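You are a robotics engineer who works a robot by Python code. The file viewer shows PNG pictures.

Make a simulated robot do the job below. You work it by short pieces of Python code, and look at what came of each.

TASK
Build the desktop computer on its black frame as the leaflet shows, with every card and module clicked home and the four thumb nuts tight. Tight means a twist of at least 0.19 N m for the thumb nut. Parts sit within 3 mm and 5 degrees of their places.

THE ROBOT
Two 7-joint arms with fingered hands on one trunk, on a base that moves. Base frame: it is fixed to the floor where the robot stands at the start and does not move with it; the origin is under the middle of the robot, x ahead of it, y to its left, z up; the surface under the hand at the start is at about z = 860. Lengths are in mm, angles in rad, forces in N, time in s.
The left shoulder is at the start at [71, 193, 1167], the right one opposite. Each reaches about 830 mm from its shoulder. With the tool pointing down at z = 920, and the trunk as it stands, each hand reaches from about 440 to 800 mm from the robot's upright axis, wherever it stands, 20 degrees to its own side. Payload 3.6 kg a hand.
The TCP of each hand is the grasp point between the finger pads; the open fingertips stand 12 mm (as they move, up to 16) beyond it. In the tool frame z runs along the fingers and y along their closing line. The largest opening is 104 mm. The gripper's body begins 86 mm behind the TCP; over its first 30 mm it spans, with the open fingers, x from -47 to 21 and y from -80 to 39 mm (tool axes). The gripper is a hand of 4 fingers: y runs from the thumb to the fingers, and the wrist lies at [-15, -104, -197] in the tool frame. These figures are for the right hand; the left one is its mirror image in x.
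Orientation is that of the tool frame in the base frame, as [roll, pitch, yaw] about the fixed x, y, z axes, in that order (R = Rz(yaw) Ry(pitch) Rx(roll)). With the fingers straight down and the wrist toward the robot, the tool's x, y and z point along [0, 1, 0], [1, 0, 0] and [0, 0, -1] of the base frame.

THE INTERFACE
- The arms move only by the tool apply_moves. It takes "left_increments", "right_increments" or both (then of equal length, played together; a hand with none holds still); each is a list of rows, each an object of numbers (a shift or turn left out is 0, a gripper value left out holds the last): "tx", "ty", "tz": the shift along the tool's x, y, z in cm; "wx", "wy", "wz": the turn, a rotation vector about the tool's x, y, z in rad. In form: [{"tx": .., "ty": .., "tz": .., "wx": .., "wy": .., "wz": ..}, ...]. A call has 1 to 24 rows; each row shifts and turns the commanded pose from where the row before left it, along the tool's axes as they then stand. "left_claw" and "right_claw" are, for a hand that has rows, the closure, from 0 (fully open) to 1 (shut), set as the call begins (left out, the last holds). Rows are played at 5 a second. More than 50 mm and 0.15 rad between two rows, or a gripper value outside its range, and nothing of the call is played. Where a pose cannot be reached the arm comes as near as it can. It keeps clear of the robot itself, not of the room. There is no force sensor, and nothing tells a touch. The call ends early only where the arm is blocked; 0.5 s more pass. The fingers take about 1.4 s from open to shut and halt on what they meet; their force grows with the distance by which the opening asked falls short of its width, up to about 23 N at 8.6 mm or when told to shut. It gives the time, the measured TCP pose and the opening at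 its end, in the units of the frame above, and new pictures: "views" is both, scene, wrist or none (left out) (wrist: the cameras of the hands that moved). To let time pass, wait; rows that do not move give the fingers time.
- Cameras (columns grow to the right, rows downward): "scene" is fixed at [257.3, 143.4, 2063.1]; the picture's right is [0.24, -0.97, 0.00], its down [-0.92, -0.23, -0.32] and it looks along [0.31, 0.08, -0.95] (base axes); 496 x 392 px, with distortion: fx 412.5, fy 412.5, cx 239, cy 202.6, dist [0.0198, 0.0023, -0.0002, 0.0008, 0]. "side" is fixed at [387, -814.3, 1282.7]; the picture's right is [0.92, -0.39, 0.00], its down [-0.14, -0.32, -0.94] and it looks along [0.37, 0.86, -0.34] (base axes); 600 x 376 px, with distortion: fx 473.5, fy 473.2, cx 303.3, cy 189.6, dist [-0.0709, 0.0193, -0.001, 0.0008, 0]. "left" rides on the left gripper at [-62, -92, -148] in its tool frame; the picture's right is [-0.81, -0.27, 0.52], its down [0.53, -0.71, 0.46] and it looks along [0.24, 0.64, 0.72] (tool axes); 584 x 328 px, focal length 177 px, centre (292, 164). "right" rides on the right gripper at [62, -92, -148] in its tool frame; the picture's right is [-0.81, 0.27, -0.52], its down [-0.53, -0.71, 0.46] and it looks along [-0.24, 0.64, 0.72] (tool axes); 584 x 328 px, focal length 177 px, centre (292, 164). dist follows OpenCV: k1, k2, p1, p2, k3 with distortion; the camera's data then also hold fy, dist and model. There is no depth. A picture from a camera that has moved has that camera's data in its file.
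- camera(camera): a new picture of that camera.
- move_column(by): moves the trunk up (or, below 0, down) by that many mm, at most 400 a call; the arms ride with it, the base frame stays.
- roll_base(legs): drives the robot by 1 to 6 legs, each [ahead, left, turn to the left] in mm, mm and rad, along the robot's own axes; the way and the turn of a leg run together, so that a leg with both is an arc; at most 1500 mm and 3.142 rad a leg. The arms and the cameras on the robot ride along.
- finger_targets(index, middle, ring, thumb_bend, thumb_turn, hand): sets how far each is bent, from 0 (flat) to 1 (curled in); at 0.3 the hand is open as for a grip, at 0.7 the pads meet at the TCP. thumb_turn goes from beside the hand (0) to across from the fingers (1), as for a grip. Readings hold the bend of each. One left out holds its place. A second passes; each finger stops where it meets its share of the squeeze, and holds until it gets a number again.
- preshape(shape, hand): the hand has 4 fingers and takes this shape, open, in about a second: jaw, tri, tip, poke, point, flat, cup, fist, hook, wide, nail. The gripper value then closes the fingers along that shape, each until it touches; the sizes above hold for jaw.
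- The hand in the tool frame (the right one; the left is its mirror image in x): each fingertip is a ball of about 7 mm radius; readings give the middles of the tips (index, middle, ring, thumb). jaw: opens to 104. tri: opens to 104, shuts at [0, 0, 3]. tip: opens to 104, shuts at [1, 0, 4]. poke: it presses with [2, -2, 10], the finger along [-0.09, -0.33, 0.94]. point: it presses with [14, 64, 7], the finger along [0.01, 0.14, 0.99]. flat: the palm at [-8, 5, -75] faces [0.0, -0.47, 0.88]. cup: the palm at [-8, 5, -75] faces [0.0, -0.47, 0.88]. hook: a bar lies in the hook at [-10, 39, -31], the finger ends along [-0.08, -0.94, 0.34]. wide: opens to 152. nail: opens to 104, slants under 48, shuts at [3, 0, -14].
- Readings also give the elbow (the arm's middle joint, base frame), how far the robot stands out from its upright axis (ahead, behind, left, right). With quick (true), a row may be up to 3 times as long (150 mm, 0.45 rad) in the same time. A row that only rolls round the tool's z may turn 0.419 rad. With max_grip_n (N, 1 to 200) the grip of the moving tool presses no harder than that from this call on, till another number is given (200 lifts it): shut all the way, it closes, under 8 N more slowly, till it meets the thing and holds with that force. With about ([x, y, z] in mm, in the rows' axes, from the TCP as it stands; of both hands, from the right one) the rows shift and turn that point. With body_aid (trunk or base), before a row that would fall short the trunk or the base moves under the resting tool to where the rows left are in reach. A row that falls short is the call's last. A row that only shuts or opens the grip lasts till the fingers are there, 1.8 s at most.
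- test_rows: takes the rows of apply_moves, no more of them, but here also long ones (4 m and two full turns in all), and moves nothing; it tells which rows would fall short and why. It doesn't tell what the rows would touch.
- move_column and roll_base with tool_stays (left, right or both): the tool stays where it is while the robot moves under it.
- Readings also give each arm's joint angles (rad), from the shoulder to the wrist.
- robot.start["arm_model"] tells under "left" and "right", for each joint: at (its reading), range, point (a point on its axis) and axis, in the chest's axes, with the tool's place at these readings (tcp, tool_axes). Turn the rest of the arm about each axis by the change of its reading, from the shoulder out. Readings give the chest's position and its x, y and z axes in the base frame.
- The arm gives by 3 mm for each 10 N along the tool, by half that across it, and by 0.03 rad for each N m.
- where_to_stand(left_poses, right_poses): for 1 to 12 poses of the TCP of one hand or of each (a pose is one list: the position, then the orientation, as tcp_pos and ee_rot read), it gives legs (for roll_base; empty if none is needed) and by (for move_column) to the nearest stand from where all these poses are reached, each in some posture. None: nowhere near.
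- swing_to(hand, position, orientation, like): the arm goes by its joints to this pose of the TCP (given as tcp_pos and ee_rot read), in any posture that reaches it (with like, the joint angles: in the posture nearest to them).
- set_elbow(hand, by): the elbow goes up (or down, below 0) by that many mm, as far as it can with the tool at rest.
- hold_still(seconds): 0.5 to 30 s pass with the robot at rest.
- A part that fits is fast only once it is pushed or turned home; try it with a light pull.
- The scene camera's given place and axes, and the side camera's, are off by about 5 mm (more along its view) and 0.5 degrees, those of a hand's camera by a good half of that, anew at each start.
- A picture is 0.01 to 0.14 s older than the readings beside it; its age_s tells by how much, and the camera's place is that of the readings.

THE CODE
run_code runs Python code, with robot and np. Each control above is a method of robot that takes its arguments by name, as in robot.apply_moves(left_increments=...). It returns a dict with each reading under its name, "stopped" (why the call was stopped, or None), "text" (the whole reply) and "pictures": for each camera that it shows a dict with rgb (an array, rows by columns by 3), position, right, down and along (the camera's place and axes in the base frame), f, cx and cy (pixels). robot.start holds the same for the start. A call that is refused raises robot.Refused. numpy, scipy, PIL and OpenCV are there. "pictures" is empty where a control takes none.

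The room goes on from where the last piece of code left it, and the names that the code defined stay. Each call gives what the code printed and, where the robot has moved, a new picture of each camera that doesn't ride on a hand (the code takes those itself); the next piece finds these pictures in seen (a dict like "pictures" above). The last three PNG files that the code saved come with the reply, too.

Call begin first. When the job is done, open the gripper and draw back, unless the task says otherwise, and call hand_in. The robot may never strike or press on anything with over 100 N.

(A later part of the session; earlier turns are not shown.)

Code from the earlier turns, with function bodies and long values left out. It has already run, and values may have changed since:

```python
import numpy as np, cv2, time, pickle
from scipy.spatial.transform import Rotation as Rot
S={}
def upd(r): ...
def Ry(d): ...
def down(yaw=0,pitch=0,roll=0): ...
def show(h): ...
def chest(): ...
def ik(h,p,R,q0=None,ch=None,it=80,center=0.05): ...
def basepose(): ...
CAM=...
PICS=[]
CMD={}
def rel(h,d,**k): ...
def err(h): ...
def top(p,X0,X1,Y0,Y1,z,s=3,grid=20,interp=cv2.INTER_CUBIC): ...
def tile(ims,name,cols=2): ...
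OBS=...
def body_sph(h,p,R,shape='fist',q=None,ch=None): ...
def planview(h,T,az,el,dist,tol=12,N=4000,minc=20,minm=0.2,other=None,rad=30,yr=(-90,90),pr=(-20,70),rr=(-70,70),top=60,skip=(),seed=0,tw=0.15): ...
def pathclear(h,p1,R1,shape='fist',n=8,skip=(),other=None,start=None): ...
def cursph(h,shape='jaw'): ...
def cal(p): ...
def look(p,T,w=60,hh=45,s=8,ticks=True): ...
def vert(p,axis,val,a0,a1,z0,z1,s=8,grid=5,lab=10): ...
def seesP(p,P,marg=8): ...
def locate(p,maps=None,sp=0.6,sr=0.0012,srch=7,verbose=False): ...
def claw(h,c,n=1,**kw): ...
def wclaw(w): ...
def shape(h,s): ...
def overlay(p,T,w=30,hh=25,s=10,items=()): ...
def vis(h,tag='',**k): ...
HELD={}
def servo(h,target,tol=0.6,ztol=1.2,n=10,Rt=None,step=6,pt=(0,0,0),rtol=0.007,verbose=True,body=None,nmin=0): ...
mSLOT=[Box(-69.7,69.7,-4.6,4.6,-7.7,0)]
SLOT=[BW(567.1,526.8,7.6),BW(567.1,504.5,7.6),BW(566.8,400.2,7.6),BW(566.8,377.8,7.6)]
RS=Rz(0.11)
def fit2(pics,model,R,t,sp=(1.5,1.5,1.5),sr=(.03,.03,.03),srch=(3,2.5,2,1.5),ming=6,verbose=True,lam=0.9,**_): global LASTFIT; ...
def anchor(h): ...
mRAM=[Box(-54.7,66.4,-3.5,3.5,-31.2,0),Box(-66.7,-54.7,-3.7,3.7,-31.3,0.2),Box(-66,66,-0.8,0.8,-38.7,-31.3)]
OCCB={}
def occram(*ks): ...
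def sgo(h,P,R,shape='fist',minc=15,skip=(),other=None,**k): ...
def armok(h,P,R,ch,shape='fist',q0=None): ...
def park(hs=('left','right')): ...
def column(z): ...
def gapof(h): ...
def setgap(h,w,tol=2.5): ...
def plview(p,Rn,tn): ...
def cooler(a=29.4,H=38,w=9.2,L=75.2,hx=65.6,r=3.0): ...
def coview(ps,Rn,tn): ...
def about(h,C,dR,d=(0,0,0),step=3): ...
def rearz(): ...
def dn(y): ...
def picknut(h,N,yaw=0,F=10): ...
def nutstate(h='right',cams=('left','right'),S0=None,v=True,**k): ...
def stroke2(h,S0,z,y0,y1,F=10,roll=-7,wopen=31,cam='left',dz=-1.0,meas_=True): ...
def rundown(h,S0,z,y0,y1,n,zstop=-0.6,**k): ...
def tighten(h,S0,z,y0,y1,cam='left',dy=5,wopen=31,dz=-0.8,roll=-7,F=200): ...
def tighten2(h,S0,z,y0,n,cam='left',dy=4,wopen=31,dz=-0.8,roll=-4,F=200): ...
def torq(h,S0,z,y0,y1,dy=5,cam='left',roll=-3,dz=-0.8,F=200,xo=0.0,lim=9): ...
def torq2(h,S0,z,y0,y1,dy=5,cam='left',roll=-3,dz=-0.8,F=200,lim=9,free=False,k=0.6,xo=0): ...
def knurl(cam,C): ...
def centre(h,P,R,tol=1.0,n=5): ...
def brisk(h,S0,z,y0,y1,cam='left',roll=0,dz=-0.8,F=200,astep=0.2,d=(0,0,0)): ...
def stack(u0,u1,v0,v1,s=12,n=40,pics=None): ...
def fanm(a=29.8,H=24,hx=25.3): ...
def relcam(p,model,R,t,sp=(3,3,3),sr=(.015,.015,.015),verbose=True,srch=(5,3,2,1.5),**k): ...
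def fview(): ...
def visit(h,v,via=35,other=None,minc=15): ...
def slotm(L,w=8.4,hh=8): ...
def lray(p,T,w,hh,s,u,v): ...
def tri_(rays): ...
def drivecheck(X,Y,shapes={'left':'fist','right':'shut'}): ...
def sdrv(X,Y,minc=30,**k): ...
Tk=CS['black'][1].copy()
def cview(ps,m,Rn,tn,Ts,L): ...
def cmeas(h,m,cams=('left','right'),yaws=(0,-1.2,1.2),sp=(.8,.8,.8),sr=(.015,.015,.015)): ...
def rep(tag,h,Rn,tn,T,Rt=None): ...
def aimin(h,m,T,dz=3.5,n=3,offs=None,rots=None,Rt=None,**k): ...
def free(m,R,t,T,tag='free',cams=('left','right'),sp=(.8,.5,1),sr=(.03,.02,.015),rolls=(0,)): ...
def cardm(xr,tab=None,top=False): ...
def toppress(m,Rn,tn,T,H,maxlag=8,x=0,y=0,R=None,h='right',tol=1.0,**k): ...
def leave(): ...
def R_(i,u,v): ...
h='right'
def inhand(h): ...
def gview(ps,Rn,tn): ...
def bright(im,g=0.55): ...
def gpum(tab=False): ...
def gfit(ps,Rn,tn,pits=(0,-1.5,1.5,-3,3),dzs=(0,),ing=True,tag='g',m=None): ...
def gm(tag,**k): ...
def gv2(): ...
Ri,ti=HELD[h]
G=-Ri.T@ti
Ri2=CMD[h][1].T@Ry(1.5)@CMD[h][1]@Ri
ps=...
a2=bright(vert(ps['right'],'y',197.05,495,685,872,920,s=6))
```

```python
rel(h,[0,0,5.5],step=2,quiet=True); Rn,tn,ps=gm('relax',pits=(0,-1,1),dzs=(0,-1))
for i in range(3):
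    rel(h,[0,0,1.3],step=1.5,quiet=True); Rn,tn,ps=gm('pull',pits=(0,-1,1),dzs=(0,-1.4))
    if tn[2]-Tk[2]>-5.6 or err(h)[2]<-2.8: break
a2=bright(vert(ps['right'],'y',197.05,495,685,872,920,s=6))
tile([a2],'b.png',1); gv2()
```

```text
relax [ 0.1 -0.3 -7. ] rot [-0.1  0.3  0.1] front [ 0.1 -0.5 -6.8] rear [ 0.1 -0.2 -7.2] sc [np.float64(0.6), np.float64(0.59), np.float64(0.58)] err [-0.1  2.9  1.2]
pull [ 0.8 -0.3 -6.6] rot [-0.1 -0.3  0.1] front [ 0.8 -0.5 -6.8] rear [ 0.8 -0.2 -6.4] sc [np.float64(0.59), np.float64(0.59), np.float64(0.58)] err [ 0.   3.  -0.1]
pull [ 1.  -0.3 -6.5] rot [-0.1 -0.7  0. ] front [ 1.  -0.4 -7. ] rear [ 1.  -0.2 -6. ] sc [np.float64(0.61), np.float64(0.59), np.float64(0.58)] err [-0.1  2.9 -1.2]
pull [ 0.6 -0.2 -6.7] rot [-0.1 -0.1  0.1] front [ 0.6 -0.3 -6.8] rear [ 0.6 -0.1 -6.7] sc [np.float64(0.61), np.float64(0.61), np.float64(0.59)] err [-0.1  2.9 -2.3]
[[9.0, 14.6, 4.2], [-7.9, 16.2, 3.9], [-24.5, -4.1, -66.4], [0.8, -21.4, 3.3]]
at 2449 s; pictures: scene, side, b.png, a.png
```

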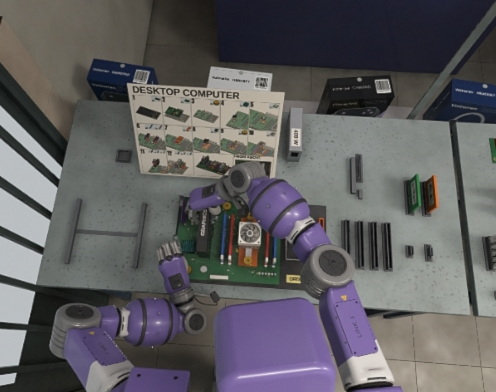

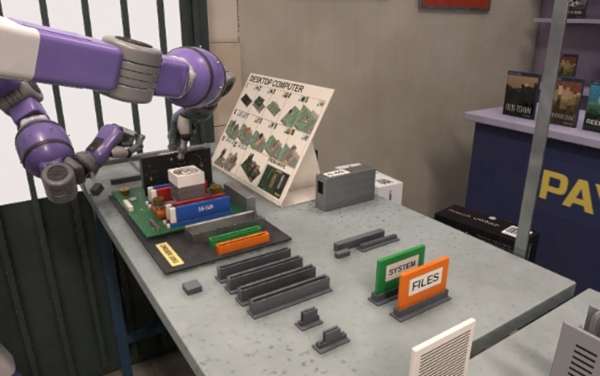

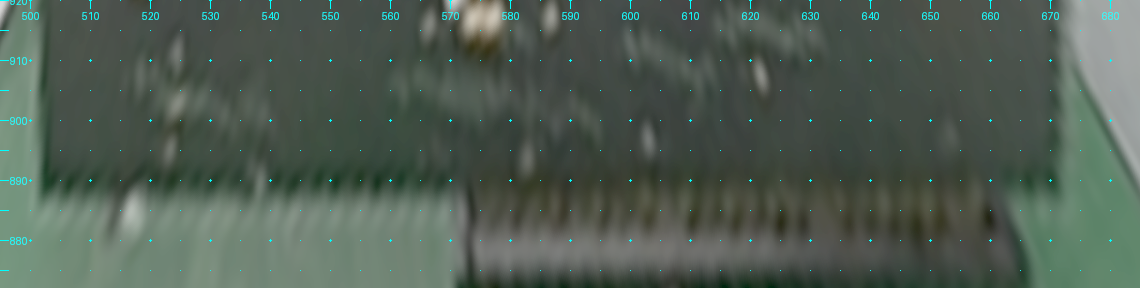

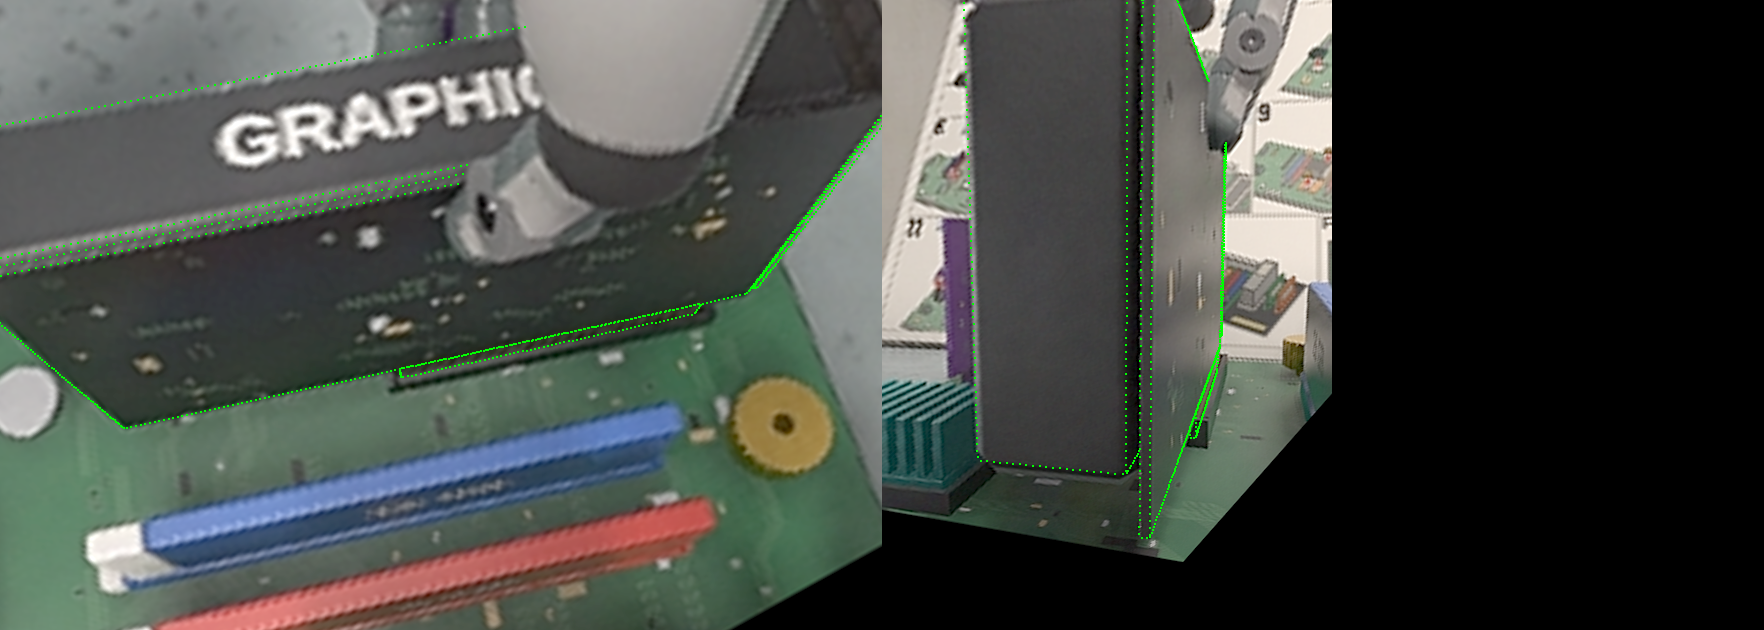

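```python
rel(h,[0,0,1.2],step=1.5,quiet=True); Rn,tn,ps=gm('pull',pits=(0,),dzs=(0,-1.2))
e=err(h); rel(h,[0,1.0,e[2]+0.3],step=2,quiet=True); Rn,tn,ps=gm('relax',pits=(0,),dzs=(0,2))
if tn[2]-Tk[2]<-6:
    claw(h,wclaw(48)); upd(robot.hold_still(seconds=0.8)); print(gapof(h),S[h+'_fingertips'])
    ps={c:vis(c) for c in('left','right')}; Rn,tn=gfit(ps,Rn,tn,pits=(0,),tag='open')
    rel(h,[0,0,35],step=7,quiet=True)
    ps={c:vis(c) for c in('left','right')}; Rn,tn=gfit(ps,Rn,tn,pits=(0,),tag='free')
gv2()
```

```text
pull [ 0.5 -0.3 -6.9] rot [-0.1  0.   0.1] front [ 0.5 -0.5 -6.8] rear [ 0.5 -0.2 -6.9] sc [np.float64(0.61), np.float64(0.58)] err [ 0.4  2.3 -2.8]
relax [ 0.4 -0.3 -6.9] rot [-0.1  0.1  0.1] front [ 0.4 -0.4 -6.8] rear [ 0.4 -0.1 -7. ] sc [np.float64(0.61), np.float64(0.59)] err [ 0.4  1.5 -0.4]
48.4 [[9.2, 30.9, 4.1], [-8.7, 31.1, 4.3], [-25.5, -7.8, -54.7], [0.1, -31.5, 2.6]]
open [ 0.3 -0.1 -7.1] rot [-0.1  0.1  0. ] front [ 0.3 -0.2 -7. ] rear [ 0.3 -0.  -7.1] sc [np.float64(0.58)] err [-0.4  1.8 -1.2]
free [ 0.5 -0.1 -7.3] rot [-0.1 -0.1  0. ] front [ 0.5 -0.2 -7.4] rear [ 0.5  0.  -7.2] sc [np.float64(0.66)] err [-1.4  2.9  0.8]
[[9.2, 30.9, 4.1], [-8.7, 31.1, 4.3], [-25.5, -7.8, -54.7], [0.1, -31.5, 2.6]]
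at 2454 s; pictures: scene, side, a.png
```

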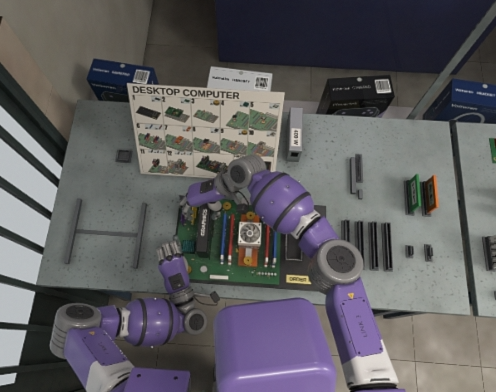

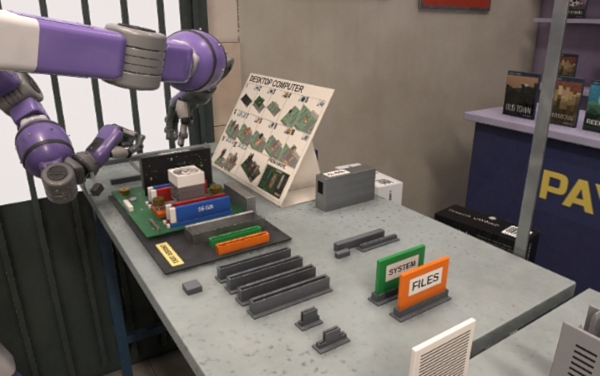

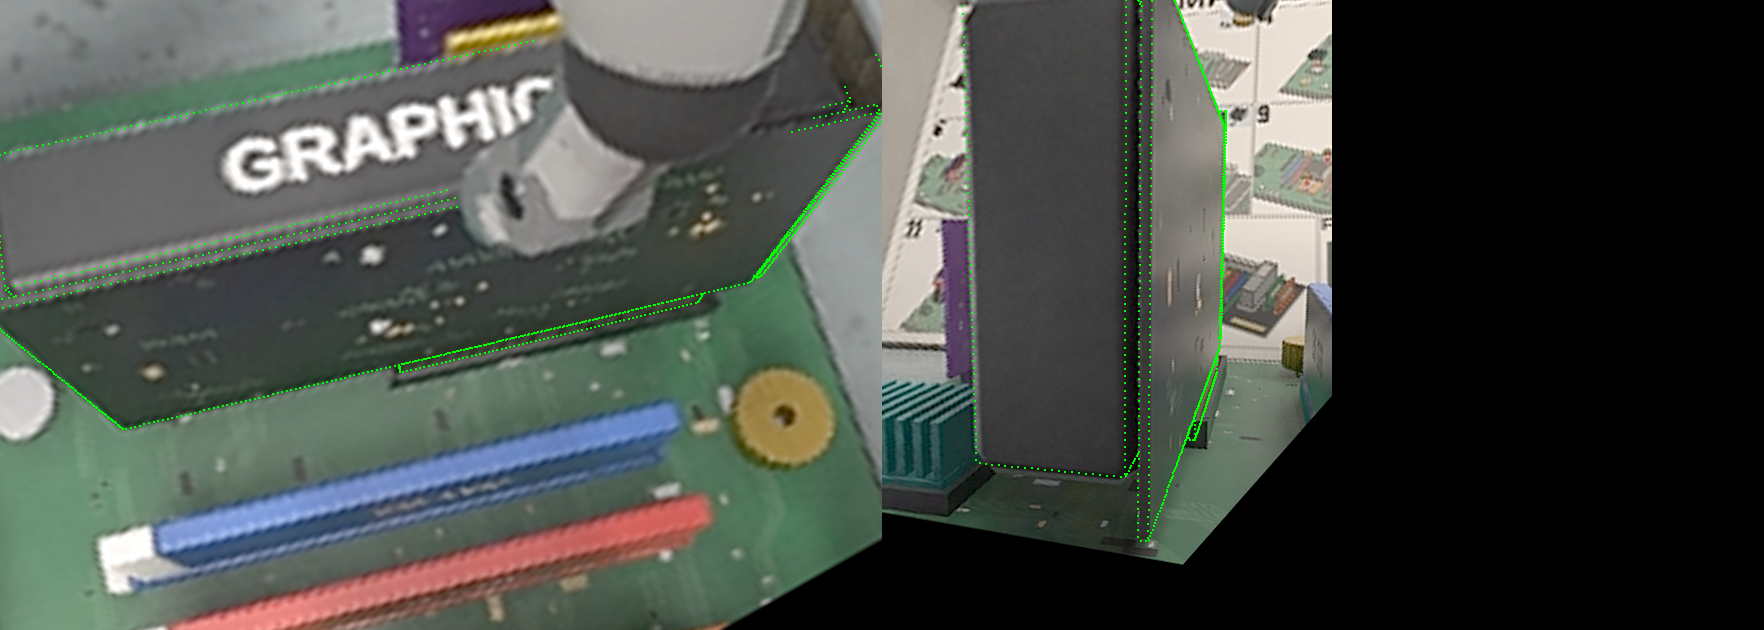

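```python
GPU=(Rn,tn)
OBS['gpuin']=(499,674,196,231,880,988); OCCB['gpu']=(501,672,197,229.5,889,980)
sgo('left',CMD['left'][0]+[-25,80,40],CMD['left'][1],other=cursph('right','jaw'),minc=15)
sgo('right',CMD['right'][0]+[0,0,50],down(90),'shut',minc=0,step=20)
X,Y,_=basepose()
sgo('right',np.array([X+480,Y-160,1060]),down(45),'shut',minc=25)
park()
sdrv(80,-60)
shape('right','poke'); print(S['right_fingertips'])
Rp=down(0,25,0); tipP=np.array(S['right_fingertips'][0])
Pt=np.array([492,SLOT[3][1],911])-Rp@tipP
print(armok('right',Pt,Rp,chest(),'fist'))
othr=body_sph('right',Pt,Rp,'fist',ik('right',Pt,Rp)['q'])
VL=[]
for az,el,d,tol in[(140,20,(100,170),10),(165,15,(100,170),8)]:
    v=planview('left',[505,22,905],az,el,d,rad=28,minc=18,N=9000,yr=(-115,70),other=othr,tol=tol,pr=(-10,80)); VL.append(v)
    if v: print(pathclear('left',*v,other=cursph('right','fist')),(v[0]+v[1]@CAM['left']['c']).round(0))
```

```text
drive clear [(126.0, 'wall'), (138.2, 'drives')]
base [ 79.6 -62.9   0.3]
[[2.0, 4.4, 3.2], [-9.0, -4.0, -45.4], [-25.1, -8.1, -50.9], [10.4, -0.5, -39.3]]
(np.float64(0.0), np.float64(0.44), (9.5, 'ramR'), array([ 262., -288., 1013.]), array([ 0.73,  0.2 , -1.36,  1.9 , -0.54, -1.57,  1.34]))
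view left res 2.31 [ 567.   35. 1024.] [-92.   59.3  68. ] q [ 0.66  0.9  -1.12  1.8  -2.09 -0.73  2.35] clear (19.5, 'other')
((22.8, 'cooler'), np.float64(0.38), np.float64(0.0)) [408.  86. 944.]
view left res 1.77 [ 533.  111. 1003.] [-12.4  78.2   4. ] q [ 0.9   0.94 -1.7   1.86 -1.53 -1.45  2.29] clear (18.4, 'other')
((15.6, 'gpuin'), np.float64(0.32), np.float64(0.0)) [362.  75. 942.]
at 2466 s; pictures: scene, side
```

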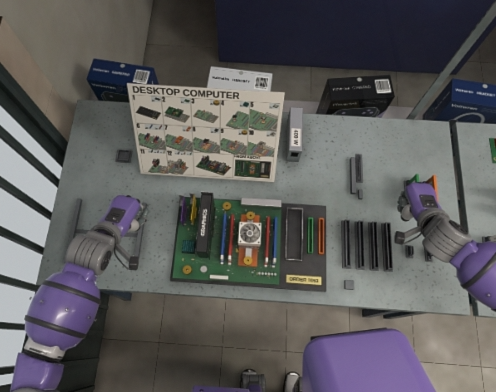

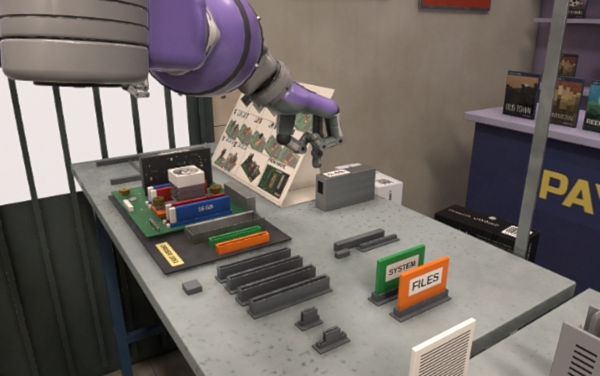

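```python
oth=cursph('left','fist')
VR=[]
for T_,az,el,d,tol,rad in[([505,22,900],185,18,(80,130),12,26),([530,10,900],-110,18,(80,130),12,40)]:
    v=planview('right',T_,az,el,d,rad=rad,minc=28,N=9000,yr=(-60,115),other=oth,tol=tol,pr=(-10,80)); VR.append(v)
    if v: print(pathclear('right',*v,other=oth),(v[0]+v[1]@CAM['right']['c']).round(0))
```

```text
view right res 2.68 [582. -51. 979.] [ 26.9  63.3 -34. ] q [ 0.99  0.32 -1.68  1.64 -1.09 -1.56  1.58] clear (30.7, 'board')
((30.7, 'board'), np.float64(0.41), np.float64(0.0)) [414.  14. 937.]
view right res 2.13 [650. -15. 953.] [ 72.8  45.7 -40. ] q [ 1.11  0.51 -1.52  1.47 -1.39 -0.46  1.95] clear (28.5, 'frame')
((28.5, 'frame'), np.float64(0.55), np.float64(0.0)) [479. -84. 938.]
at 2466 s; pictures: none, as the robot has not moved
```

```python
shape('right','fist')
RV=[visit('right',v,other=oth,minc=20) for v in VR]
tile([look(RV[0],[505,22,900],35,30,12),look(RV[1],[520,10,900],45,30,10),vert(RV[1],'y',SLOT[3][1]-3.6,490,640,875,925,s=11)],'a.png',2)
print(SLOT, mSLOT)
```

```text
n 21 [415.  15. 934.]
locate: few 3
n 0 [482. -86. 935.]
[array([566.18530214, 161.64109753, 887.3       ]), array([566.32152425, 139.3415136 , 887.3       ]), array([566.65865832,  35.04162702, 887.3       ]), array([566.79549129,  12.64204496, 887.3       ])] [{'t': 'box', 'lo': array([-69.7,  -4.6,  -7.7]), 'hi': array([69.7,  4.6,  0. ])}]
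at 2473 s; pictures: scene, side
```

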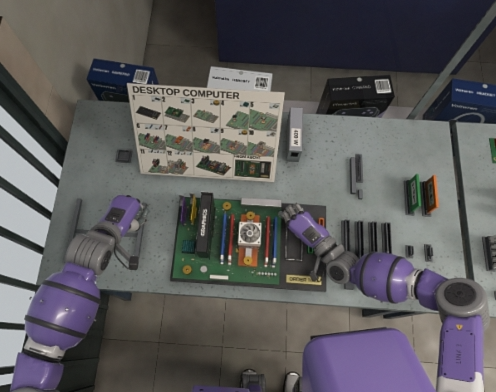

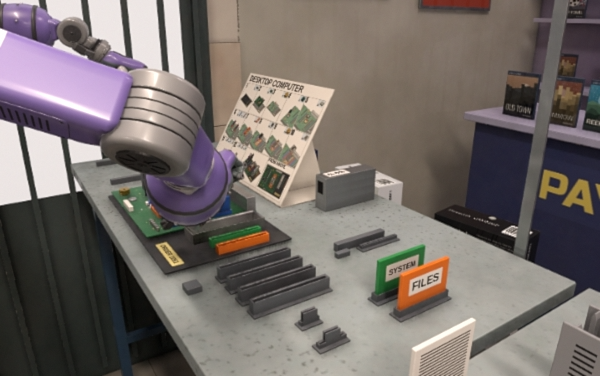

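```python
tile([look(RV[0],[505,22,900],35,30,12),look(RV[1],[520,10,900],45,30,9)],'a.png',2)
vert(RV[1],'y',SLOT[3][1]-3.6,490,640,875,925,s=10).save('b.png')
```

```text
at 2473 s; pictures: a.png, b.png
```

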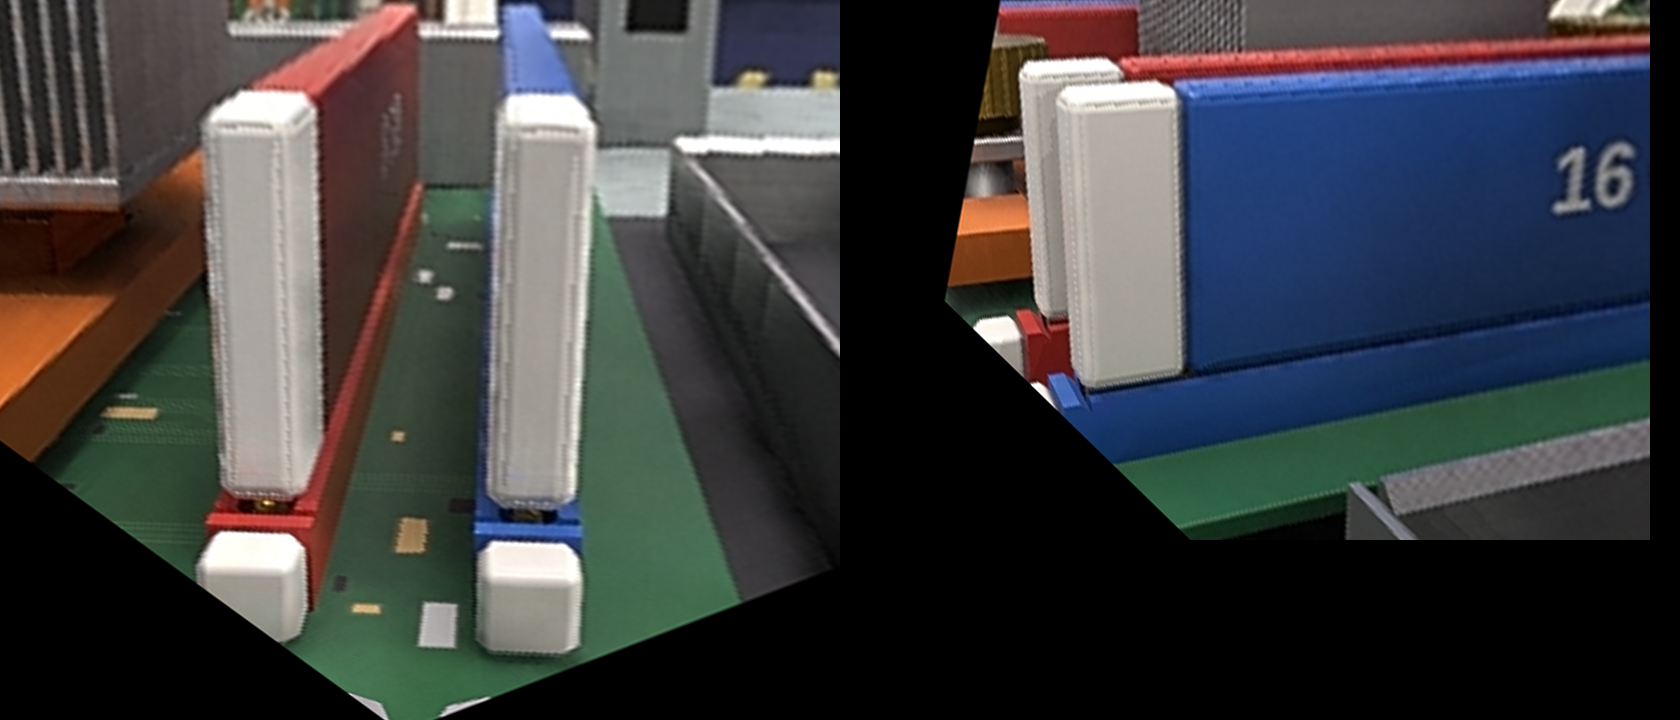

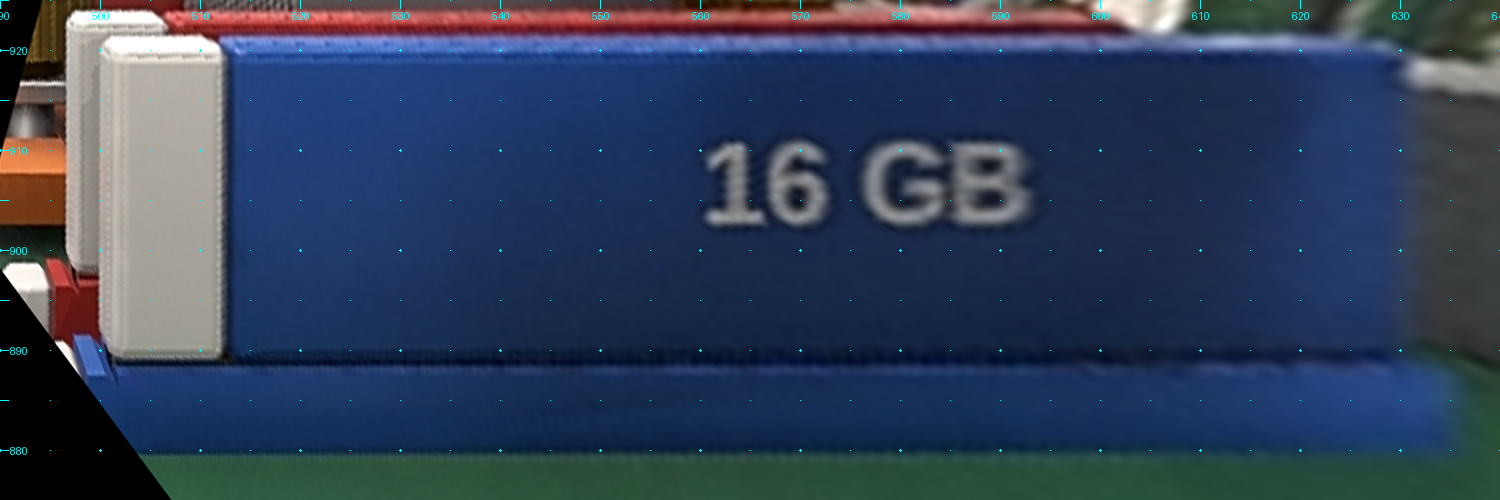

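```python
h='right'
sgo(h,CMD[h][0]+[-20,-20,60],CMD[h][1],minc=20)
Rp=down(0,22,0)
sgo(h,np.array([470,0,990.]),Rp,minc=20)
shape(h,'poke'); upd(robot.hold_still(seconds=0.5)); tipP=np.array(S['right_fingertips'][0]); print(tipP)
TIP=(np.eye(3),tipP)
def ramfit(k,ps,R=None,t=None,tag='',pits=(0,),sr=(.04,.02,.003),sp=(.8,.4,1.5)):
    T_=SLOT[k]+[0.35,-0.1,0]; L=[]; m=[dict(b,lo=b['lo']+[0,0,38.7],hi=b['hi']+[0,0,38.7]) for b in mRAM[:2]]
    for pp in pits:
        R0_=Ry(pp)@(RS if R is None else R); t0=(T_+[0,0,-6.2] if t is None else t)+[0,0,66*np.radians(pp)]
        R2,t2=fit2(ps,m,R0_,t0,sp=sp,sr=sr,verbose=False); L.append((LASTSC,R2,t2))
    L.sort(key=lambda a:-a[0]); sc,Rn,t2=L[0]; b=t2-T_; rv=Rot.from_matrix(Rn@RS.T).as_rotvec(degrees=True)
    print(tag,'ram',k,b.round(1),'rot',rv.round(1),'front',round(b[2]+66*np.radians(rv[1]),1),'rear',round(b[2]-66*np.radians(rv[1]),1),'sc',round(sc,2)); return Rn,t2,m
Q=np.array([489,SLOT[3][1],909])
sgo(h,Q+[-6,0,25]-Rp@tipP,Rp,minc=0,step=15)
p0=servo(h,Q,body=TIP,tol=1.2,ztol=1.5,n=3)
occram(); Rn,t2,m=ramfit(3,[p0],tag='before')
tile([overlay(p0,[503,20,903],35,30,12,[(m,Rn,t2)])],'a.png',1); show(h)
```

```text
[2.4 0.8 3.1]
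servo 2 [-7.6  2.6 23.9] [-0.4 -0.7  0.9] rot [0. 0. 0.]
before ram 3 [-0.1 -0.1 -6.6] rot [-1.2 -0.1  0. ] front -6.7 rear -6.5 sc 0.7
right pos [488.4  10.  912.1] ypr [ 0.2 22.1 -0.2] w 0.1 q [1.227, 0.195, -1.819, 1.906, -0.093, -1.73, 1.798] elb [ 368. -285. 1109.] t 2482.2
at 2482 s; pictures: scene, side, a.png
```

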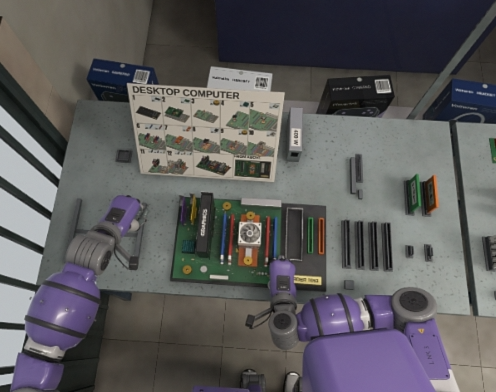

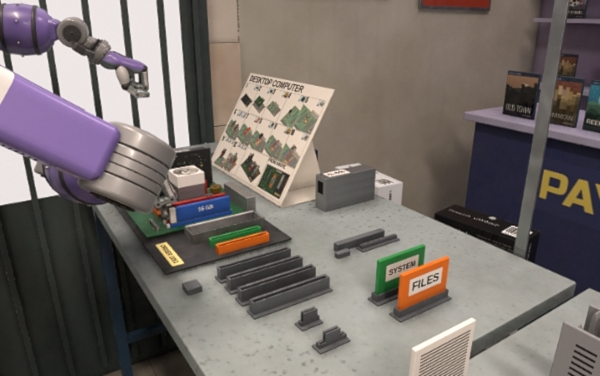

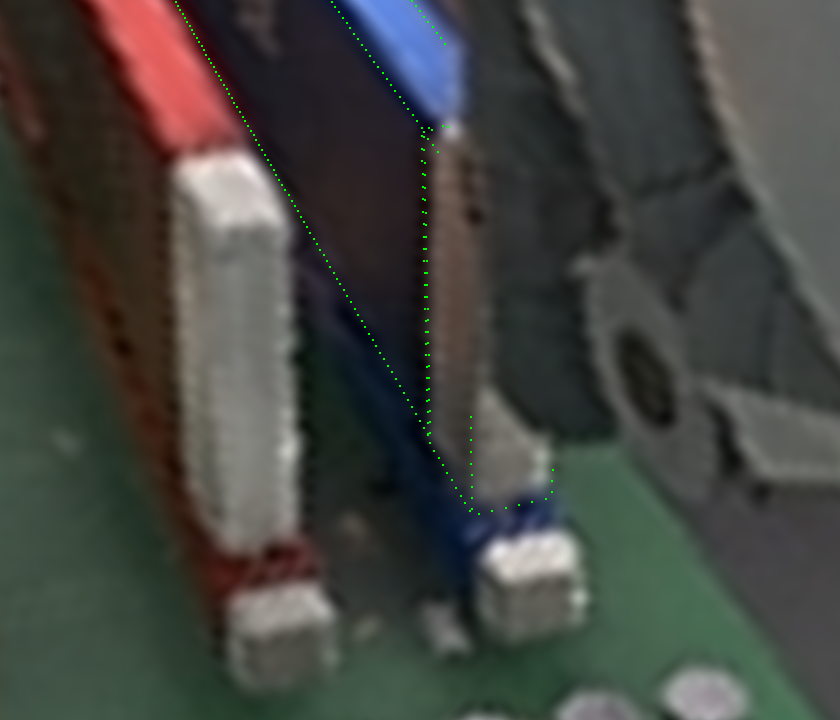

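```python
ims=[]
print(err(h),S[h+'_fingertips'][0])
for i in range(4):
    rel(h,[1.6,0,0],step=1.6,quiet=True); p=vis(h); tip=p['tool'][0]+p['tool'][1]@np.array(S[h+'_fingertips'][0]); print('tip',tip.round(1),'err',err(h)[:3],S[h+'_fingertips'][0])
    Rn,t2,m=ramfit(3,[p],tag='touch',pits=(0,1)); ims.append(overlay(p,[503,20,903],25,28,8,[(m,Rn,t2)]))
    if err(h)[0]<-1.5 or np.linalg.norm(np.array(S[h+'_fingertips'][0])-tipP)>2.5: break
tile(ims,'a.png',4)
```

```text
[-0.3  2.4 -0.6 -3.  -1.6  2.2] [2.4, 0.8, 3.1]
tip [490.8  12.2 910.8] err [-1.8  2.1  0.6] [2.4, 0.8, 3.1]
touch ram 3 [-0.1 -0.  -6.4] rot [-0.7  0.1  0. ] front -6.3 rear -6.5 sc 0.72
at 2483 s; pictures: scene, side, a.png
```

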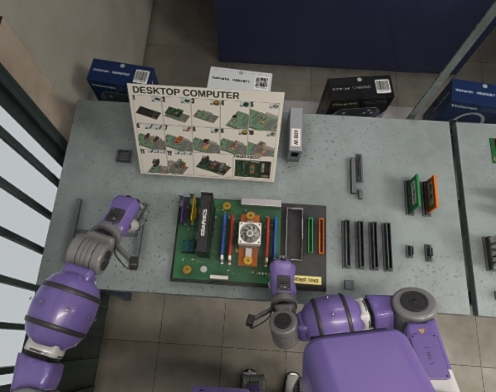

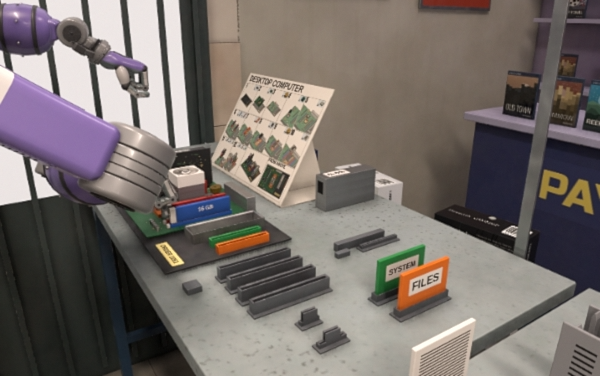

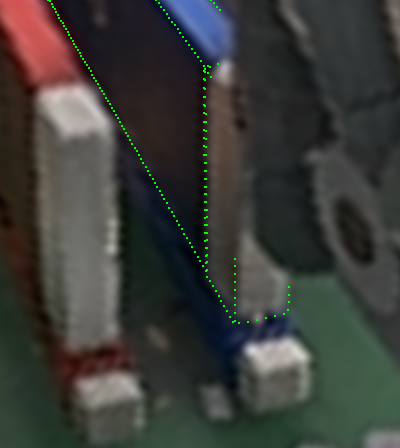

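```python
ims=[]
def tipnow(tag,k=3):
    p=vis(h); tip=p['tool'][0]+p['tool'][1]@np.array(S[h+'_fingertips'][0]); print(tag,'tip',tip.round(1),'cmd',CMD[h][0].round(1),'err',err(h)[:3],S[h+'_fingertips'][0])
    Rn,t2,m=ramfit(k,[p],tag='   ',pits=(0,1,2)); ims.append(overlay(p,[503,SLOT[k][1]+7,903],25,28,8,[(m,Rn,t2)])); return tip
for i in range(3):
    rel(h,[1.6,0,0],step=1.6,quiet=True); tip=tipnow('fwd')
    if err(h)[0]<-3 or np.linalg.norm(np.array(S[h+'_fingertips'][0])-tipP)>2.5: break
tile(ims,'a.png',4)
```

```text
fwd tip [490.7  12.9 911.7] cmd [491.9   7.6 912.7] err [-1.6  2.4  1.4] [2.4, 0.8, 3.1]
    ram 3 [-0.4  0.  -6.1] rot [-1.1  0.5 -0. ] front -5.5 rear -6.7 sc 0.71
fwd tip [491.2   9.7 909.8] cmd [493.5   7.6 912.7] err [-0.9  1.3  0.2] [1.9, -0.9, 2.6]
    ram 3 [ 0.   0.  -6.7] rot [-0.6  0.2  0. ] front -6.4 rear -7.0 sc 0.71
fwd tip [491.9  11.3 911.5] cmd [495.1   7.6 912.7] err [-2.   1.4  1.2] [3.2, -1.9, 2.1]
    ram 3 [-0.1 -0.1 -6.4] rot [-1.   0.2  0. ] front -6.2 rear -6.6 sc 0.73
at 2484 s; pictures: scene, side, a.png
```

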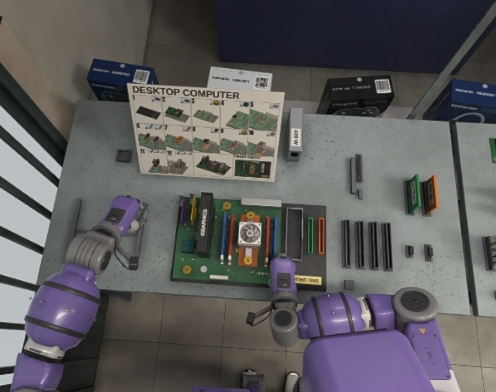

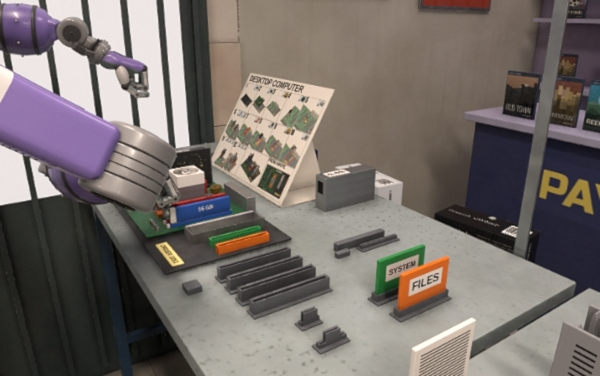

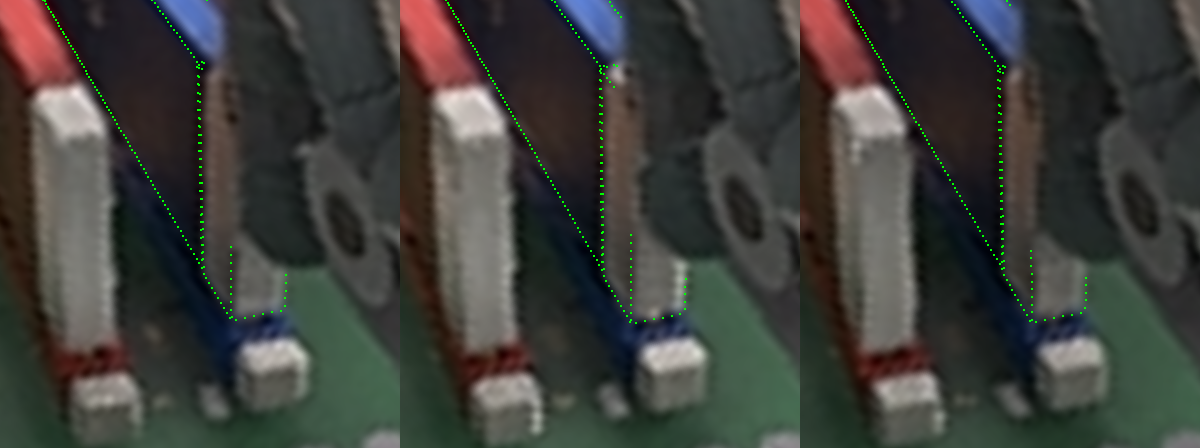

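```python
ims=[]
for i in range(3):
    rel(h,[1.0,0,2.2],step=1.5,quiet=True); tip=tipnow('up')
tile(ims,'a.png',4)
```

```text
up tip [494.2  10.6 911.6] cmd [496.1   7.6 914.9] err [0.1 2.  0. ] [2.6, -3.2, 2.4]
    ram 3 [-0.2 -0.  -6. ] rot [-1.8 -0.   0. ] front -6.1 rear -6.0 sc 0.75
up tip [492.8  12.3 913.8] cmd [497.1   7.6 917.1] err [-2.3  2.2  0.1] [2.6, -3.2, 2.4]
    ram 3 [-0.2 -0.  -6.2] rot [-1.6  0.2  0. ] front -6.0 rear -6.4 sc 0.74
up tip [492.1  10.8 918.3] cmd [498.1   7.6 919.3] err [-3.2  2.1  1.5] [3.1, -2.3, 1.5]
    ram 3 [-0.1  0.1 -6. ] rot [-0.6  0.8  0. ] front -5.0 rear -6.9 sc 0.74
at 2487 s; pictures: scene, side, a.png
```

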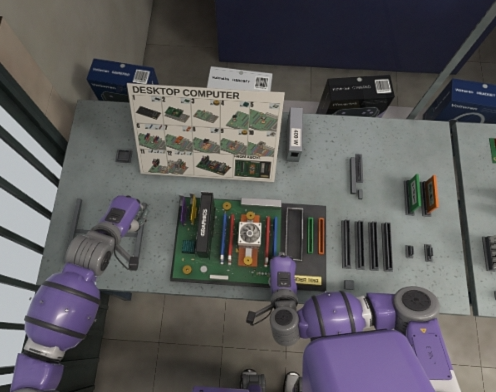

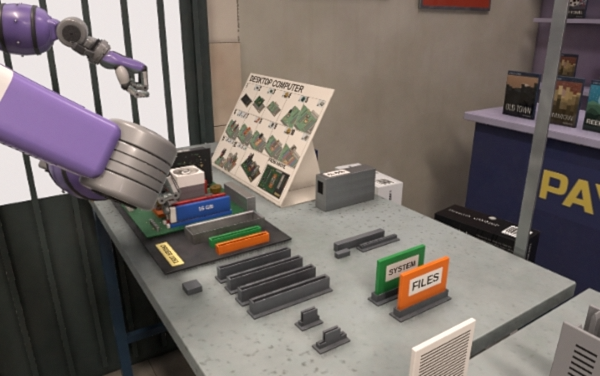

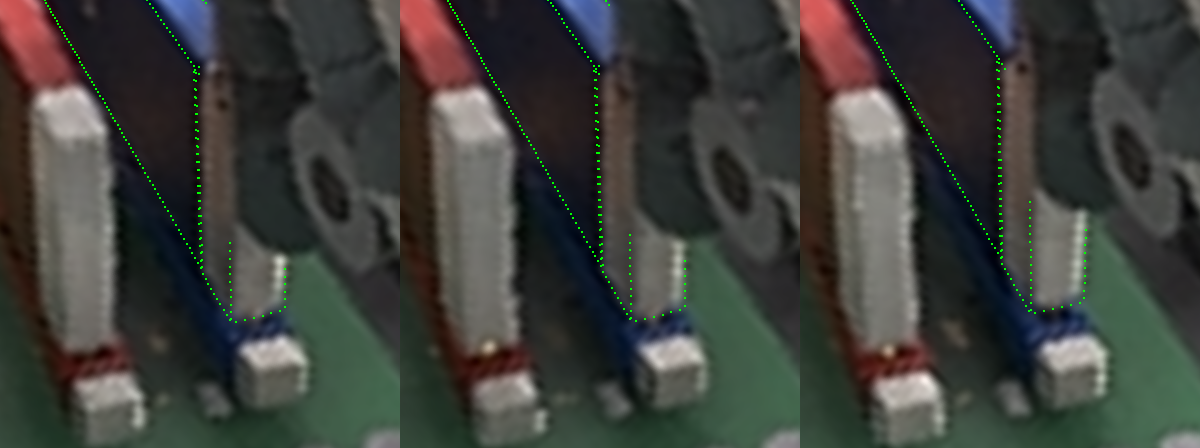

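```python
ims=ims[-1:]
rel(h,[-10,0,0],step=3,quiet=True); tipnow('off')
rel(h,[0,0,-7],step=3,quiet=True); tipnow('off')
ims.append(overlay(p0,[503,SLOT[3][1]+7,903],25,28,8,[]))
tile(ims,'a.png',4)
```

```text
off tip [492.9   9.2 919.6] cmd [488.1   7.6 919.3] err [-0.9  1.6  1.9] [1.1, 6.3, 4.4]
    ram 3 [-0.1  0.1 -6.2] rot [1.3 1.  0.1] front -5.1 rear -7.3 sc 0.79
off tip [489.2  11.5 911.7] cmd [488.1   7.6 912.3] err [0.  2.3 1.8] [1.7, 0.8, 2.9]
    ram 3 [-0.3 -0.  -5.4] rot [1.  0.5 0. ] front -4.8 rear -6.0 sc 0.78
at 2490 s; pictures: scene, side, a.png
```

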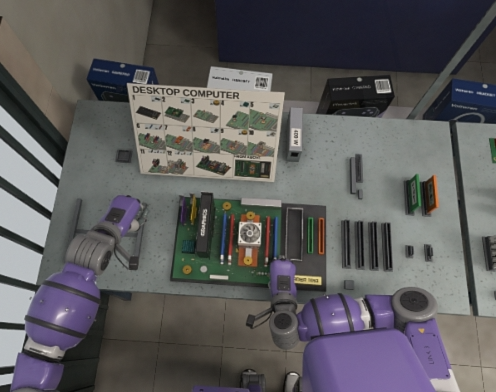

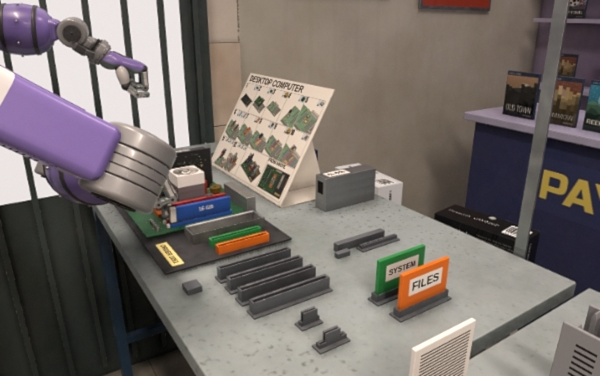

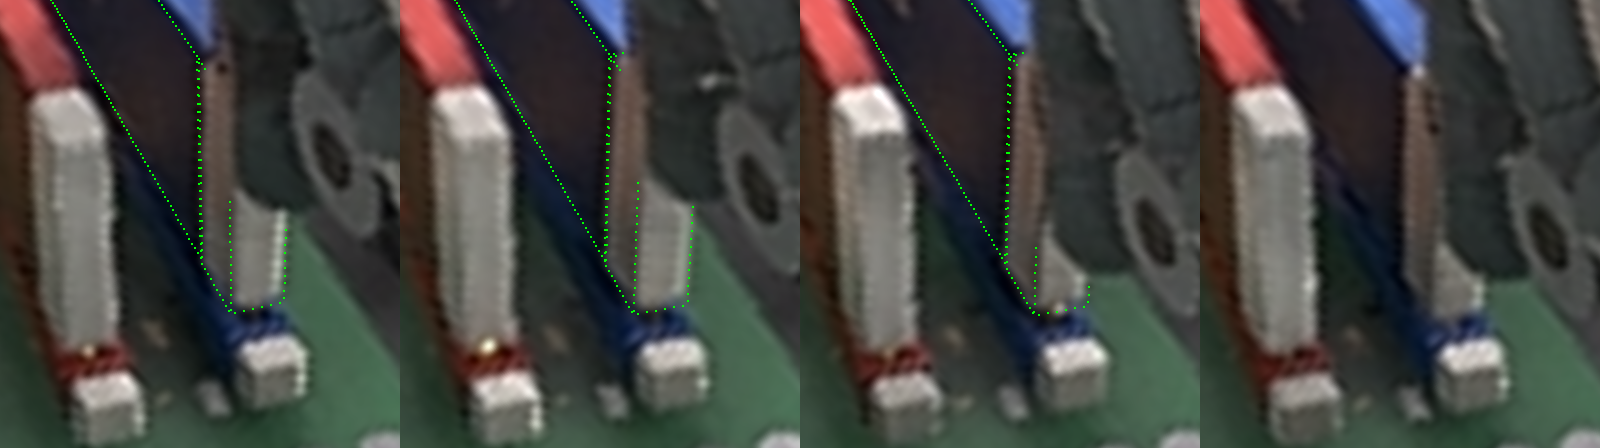

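```python
sgo(h,CMD[h][0]+[-15,0,60],Rp,minc=-5,step=15)
seq=[]
for p in PICS[:1100]:
    if p['h'] in('left','right') and 'pose' in p:
        P=p['pose'][0]; seq.append((p['id'],p['h'][0],*P.round(0)))
last={}
for s_ in seq:
    P=np.array(s_[2:])
    if s_[1] not in last or np.linalg.norm(P-last[s_[1]])>40:
        print(s_[0],s_[1],P,end=' | '); last[s_[1]]=P
```

```text
0 l [ 649.  258. 1182.] | 1 l [ 855.  194. 1127.] | 2 l [ 854.  274. 1129.] | 3 l [ 852.  352. 1129.] | 4 l [ 852.  432. 1126.] | 5 l [ 852.  488. 1129.] | 6 l [ 810.  514. 1055.] | 7 l [ 809.  432. 1052.] | 8 l [ 810.  355. 1048.] | 9 l [ 812.  271. 1055.] | 10 l [ 810.  194. 1053.] | 11 l [765. 213. 978.] | 12 l [767. 334. 976.] | 13 l [769. 432. 979.] | 14 l [767. 511. 979.] | 15 l [ 559.  593. 1020.] | 16 l [ 638.  589. 1023.] | 17 l [640. 519. 993.] | 18 l [543. 499. 992.] | 19 l [545. 399. 992.] | 20 l [661. 382. 992.] | 21 l [663. 250. 993.] | 22 l [563. 254. 992.] | 23 r [ 561.  -62. 1030.] | 24 r [ 683.  -81. 1031.] | 25 r [ 791. -151. 1041.] | 26 r [ 791. -300. 1040.] | 27 r [ 739. -449. 1041.] | 28 r [ 620. -500. 1033.] | 29 r [ 557. -381. 1002.] | 30 r [ 541. -271.  991.] | 31 r [ 661. -250. 1022.] | 32 l [468. 555. 975.] | 33 l [570. 670. 974.] | 34 l [609. 503. 977.] | 35 l [645. 668. 987.] | 36 l [467. 679. 922.] | 37 l [559. 524. 912.] | 39 l [580. 324. 929.] | 40 l [765. 219. 942.] | 41 l [682. 272. 978.] | 42 r [ 801. -169.  918.] | 44 r [ 628. -146.  973.] | 45 r [ 670. -305.  925.] | 46 r [ 624. -292.  952.] | 47 r [ 822. -437.  994.] | 48 r [ 678.   93. 1029.] | 53 l [600. 281. 950.] | 94 l [458. 529. 915.] | 95 r [677. 467. 936.] | 156 l [455. 450. 916.] | 157 r [679. 385. 928.] | 158 l [453. 170. 917.] | 159 r [676. 105. 929.] | 174 l [515. 166. 990.] | 175 r [ 616.    0. 1020.]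 | 176 r [764. -24. 905.] | 186 l [798. 269. 952.] | 188 r [663. 158. 927.] | 315 r [762. -88. 903.] | 319 l [588. 337. 896.] | 321 r [467. 260. 927.] | 406 r [ 453. -275.  930.] | 407 r [ 459. -278.  878.] | 415 l [662. 299. 932.] | 417 r [529. 264. 928.] | 440 l [ 479.  171. 1018.] | 441 l [ 558.  199. 1018.] | 442 r [ 847. -157.  892.] | 459 l [ 611.  203. 1178.] | 461 r [567.  87. 914.] | 462 l [652. 228. 916.] | 483 r [ 580. -202.  943.] | 485 r [ 580. -200.  902.] | 491 r [ 580. -200.  956.] | 492 l [550. 268. 948.] | 494 r [565. 163. 951.] | 589 r [ 581. -242.  903.] | 592 r [ 579. -238.  960.] | 594 r [567. 140. 944.] | 696 r [611. 139. 934.] | 710 r [545. 141. 936.] | 718 r [612. 142. 953.] | 720 r [522. 143. 953.] | 724 r [565. 163. 930.] | 730 r [608. 162. 953.] | 732 r [518. 163. 950.] | 735 l [527. 166. 979.] | 736 r [ 578. -322.  907.] | 741 r [ 580. -320.  958.] | 743 r [569.  13. 944.] | 854 r [ 580. -280.  907.] | 860 r [ 578. -281.  959.] | 862 r [566.  37. 944.] | 904 r [ 567.   60. 1008.] | 906 r [ 591. -231. 1002.] | 908 l [563. 128. 891.] | 909 r [ 674. -365. 1036.] | 910 l [570. 129. 995.] | 911 l [550. 268. 949.] | 912 r [566. 137. 984.] | 920 r [568. 145. 932.] | 931 r [ 738. -377. 1067.] | 932 r [ 889. -370. 1011.] | 933 r [ 890. -368.  902.] | 942 r [ 884. -367.  985.] | 943 r [ 578. -260.  915.] | 949 r [ 535. -264.  914.] | 959 r [519.  86. 932.] | 976 r [538.  58. 999.] | 977 r [609.  38. 985.] | 979 l [ 694.  505. 1062.] | 980 l [ 803.  561. 1010.] | 981 l [ 833.  612. 1001.] | 982 l [792. 520. 977.] | 983 l [822. 502. 949.] | 991 l [571.  89. 962.] | 992 r [739. 103. 946.] | 1033 l [521. 216. 949.] | 1034 r [ 695. -288.  901.] | 1042 r [503.  85. 946.] |
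at 2491 s; pictures: scene, side
```

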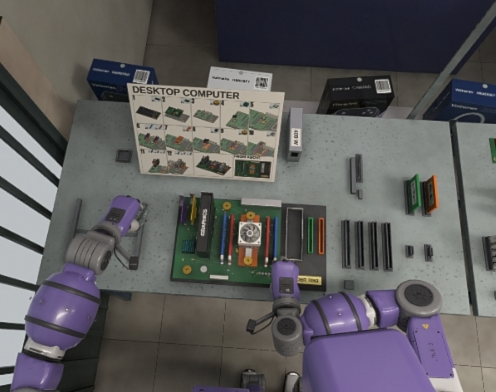

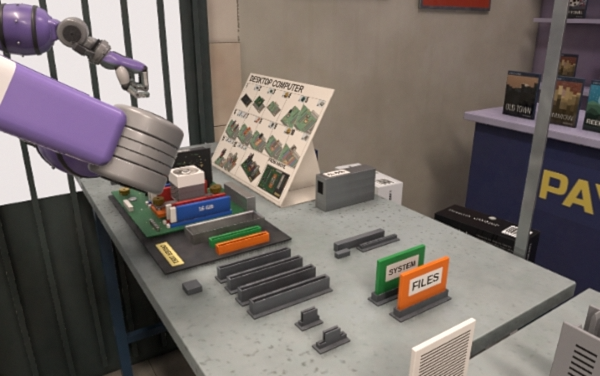

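```python
ims=[]
for i,k in[(494,0),(594,1),(743,3),(862,2)]:
    p=locate(PICS[i]); P=p['pose'][0]; print(i,p['h'],P.round(1),p['position'].round(0))
    ims.append(bright(vert(p,'y',P[1]-1.5,490,645,880,935,s=6),.7))
for i in(461,463,465):
    p=locate(PICS[i]); print(i,p['h'],p['position'].round(0))
tile(ims,'a.png',2)
c=[p for p in PICS[158:483] if p['h'] in('left','right') and seesP(p,[566,150,885])]
c.sort(key=lambda p:abs(cal(p)['position'][1]-150)/(cal(p)['position'][2]-880))
c2=[p for p in PICS[158:735] if p['h'] in('left','right') and seesP(p,[566,24,885])]
c2.sort(key=lambda p:abs(cal(p)['position'][1]-24)/(cal(p)['position'][2]-880))
print([(p['id'],cal(p)['position'].round(0)) for p in c[:3]+c2[:3]])
tile([bright(top(locate(c[0]),485,645,130,172,885,s=6,grid=10).rotate(-90,expand=True),.7),bright(top(locate(c2[0]),485,645,2,45,885,s=6,grid=10).rotate(-90,expand=True),.7)],'b.png',1)
```

```text
494 right [565.  162.6 950.8] [ 503.   65. 1095.]
594 right [566.7 140.  944.1] [ 505.   43. 1089.]
743 right [568.8  12.9 944.4] [ 507.  -84. 1088.]
862 right [565.8  36.7 944. ] [ 503.  -60. 1089.]
461 right [ 505.   -9. 1059.]
463 left [473. 224. 965.]
465 left [473. 224. 965.]
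[(274, array([ 554.,  138., 1038.])), (159, array([ 580.,  166., 1075.])), (173, array([ 583.,  167., 1086.])), (696, array([ 548.,   44., 1077.])), (718, array([ 549.,   49., 1098.])), (704, array([ 547.,   48., 1091.]))]
at 2491 s; pictures: a.png, b.png
```

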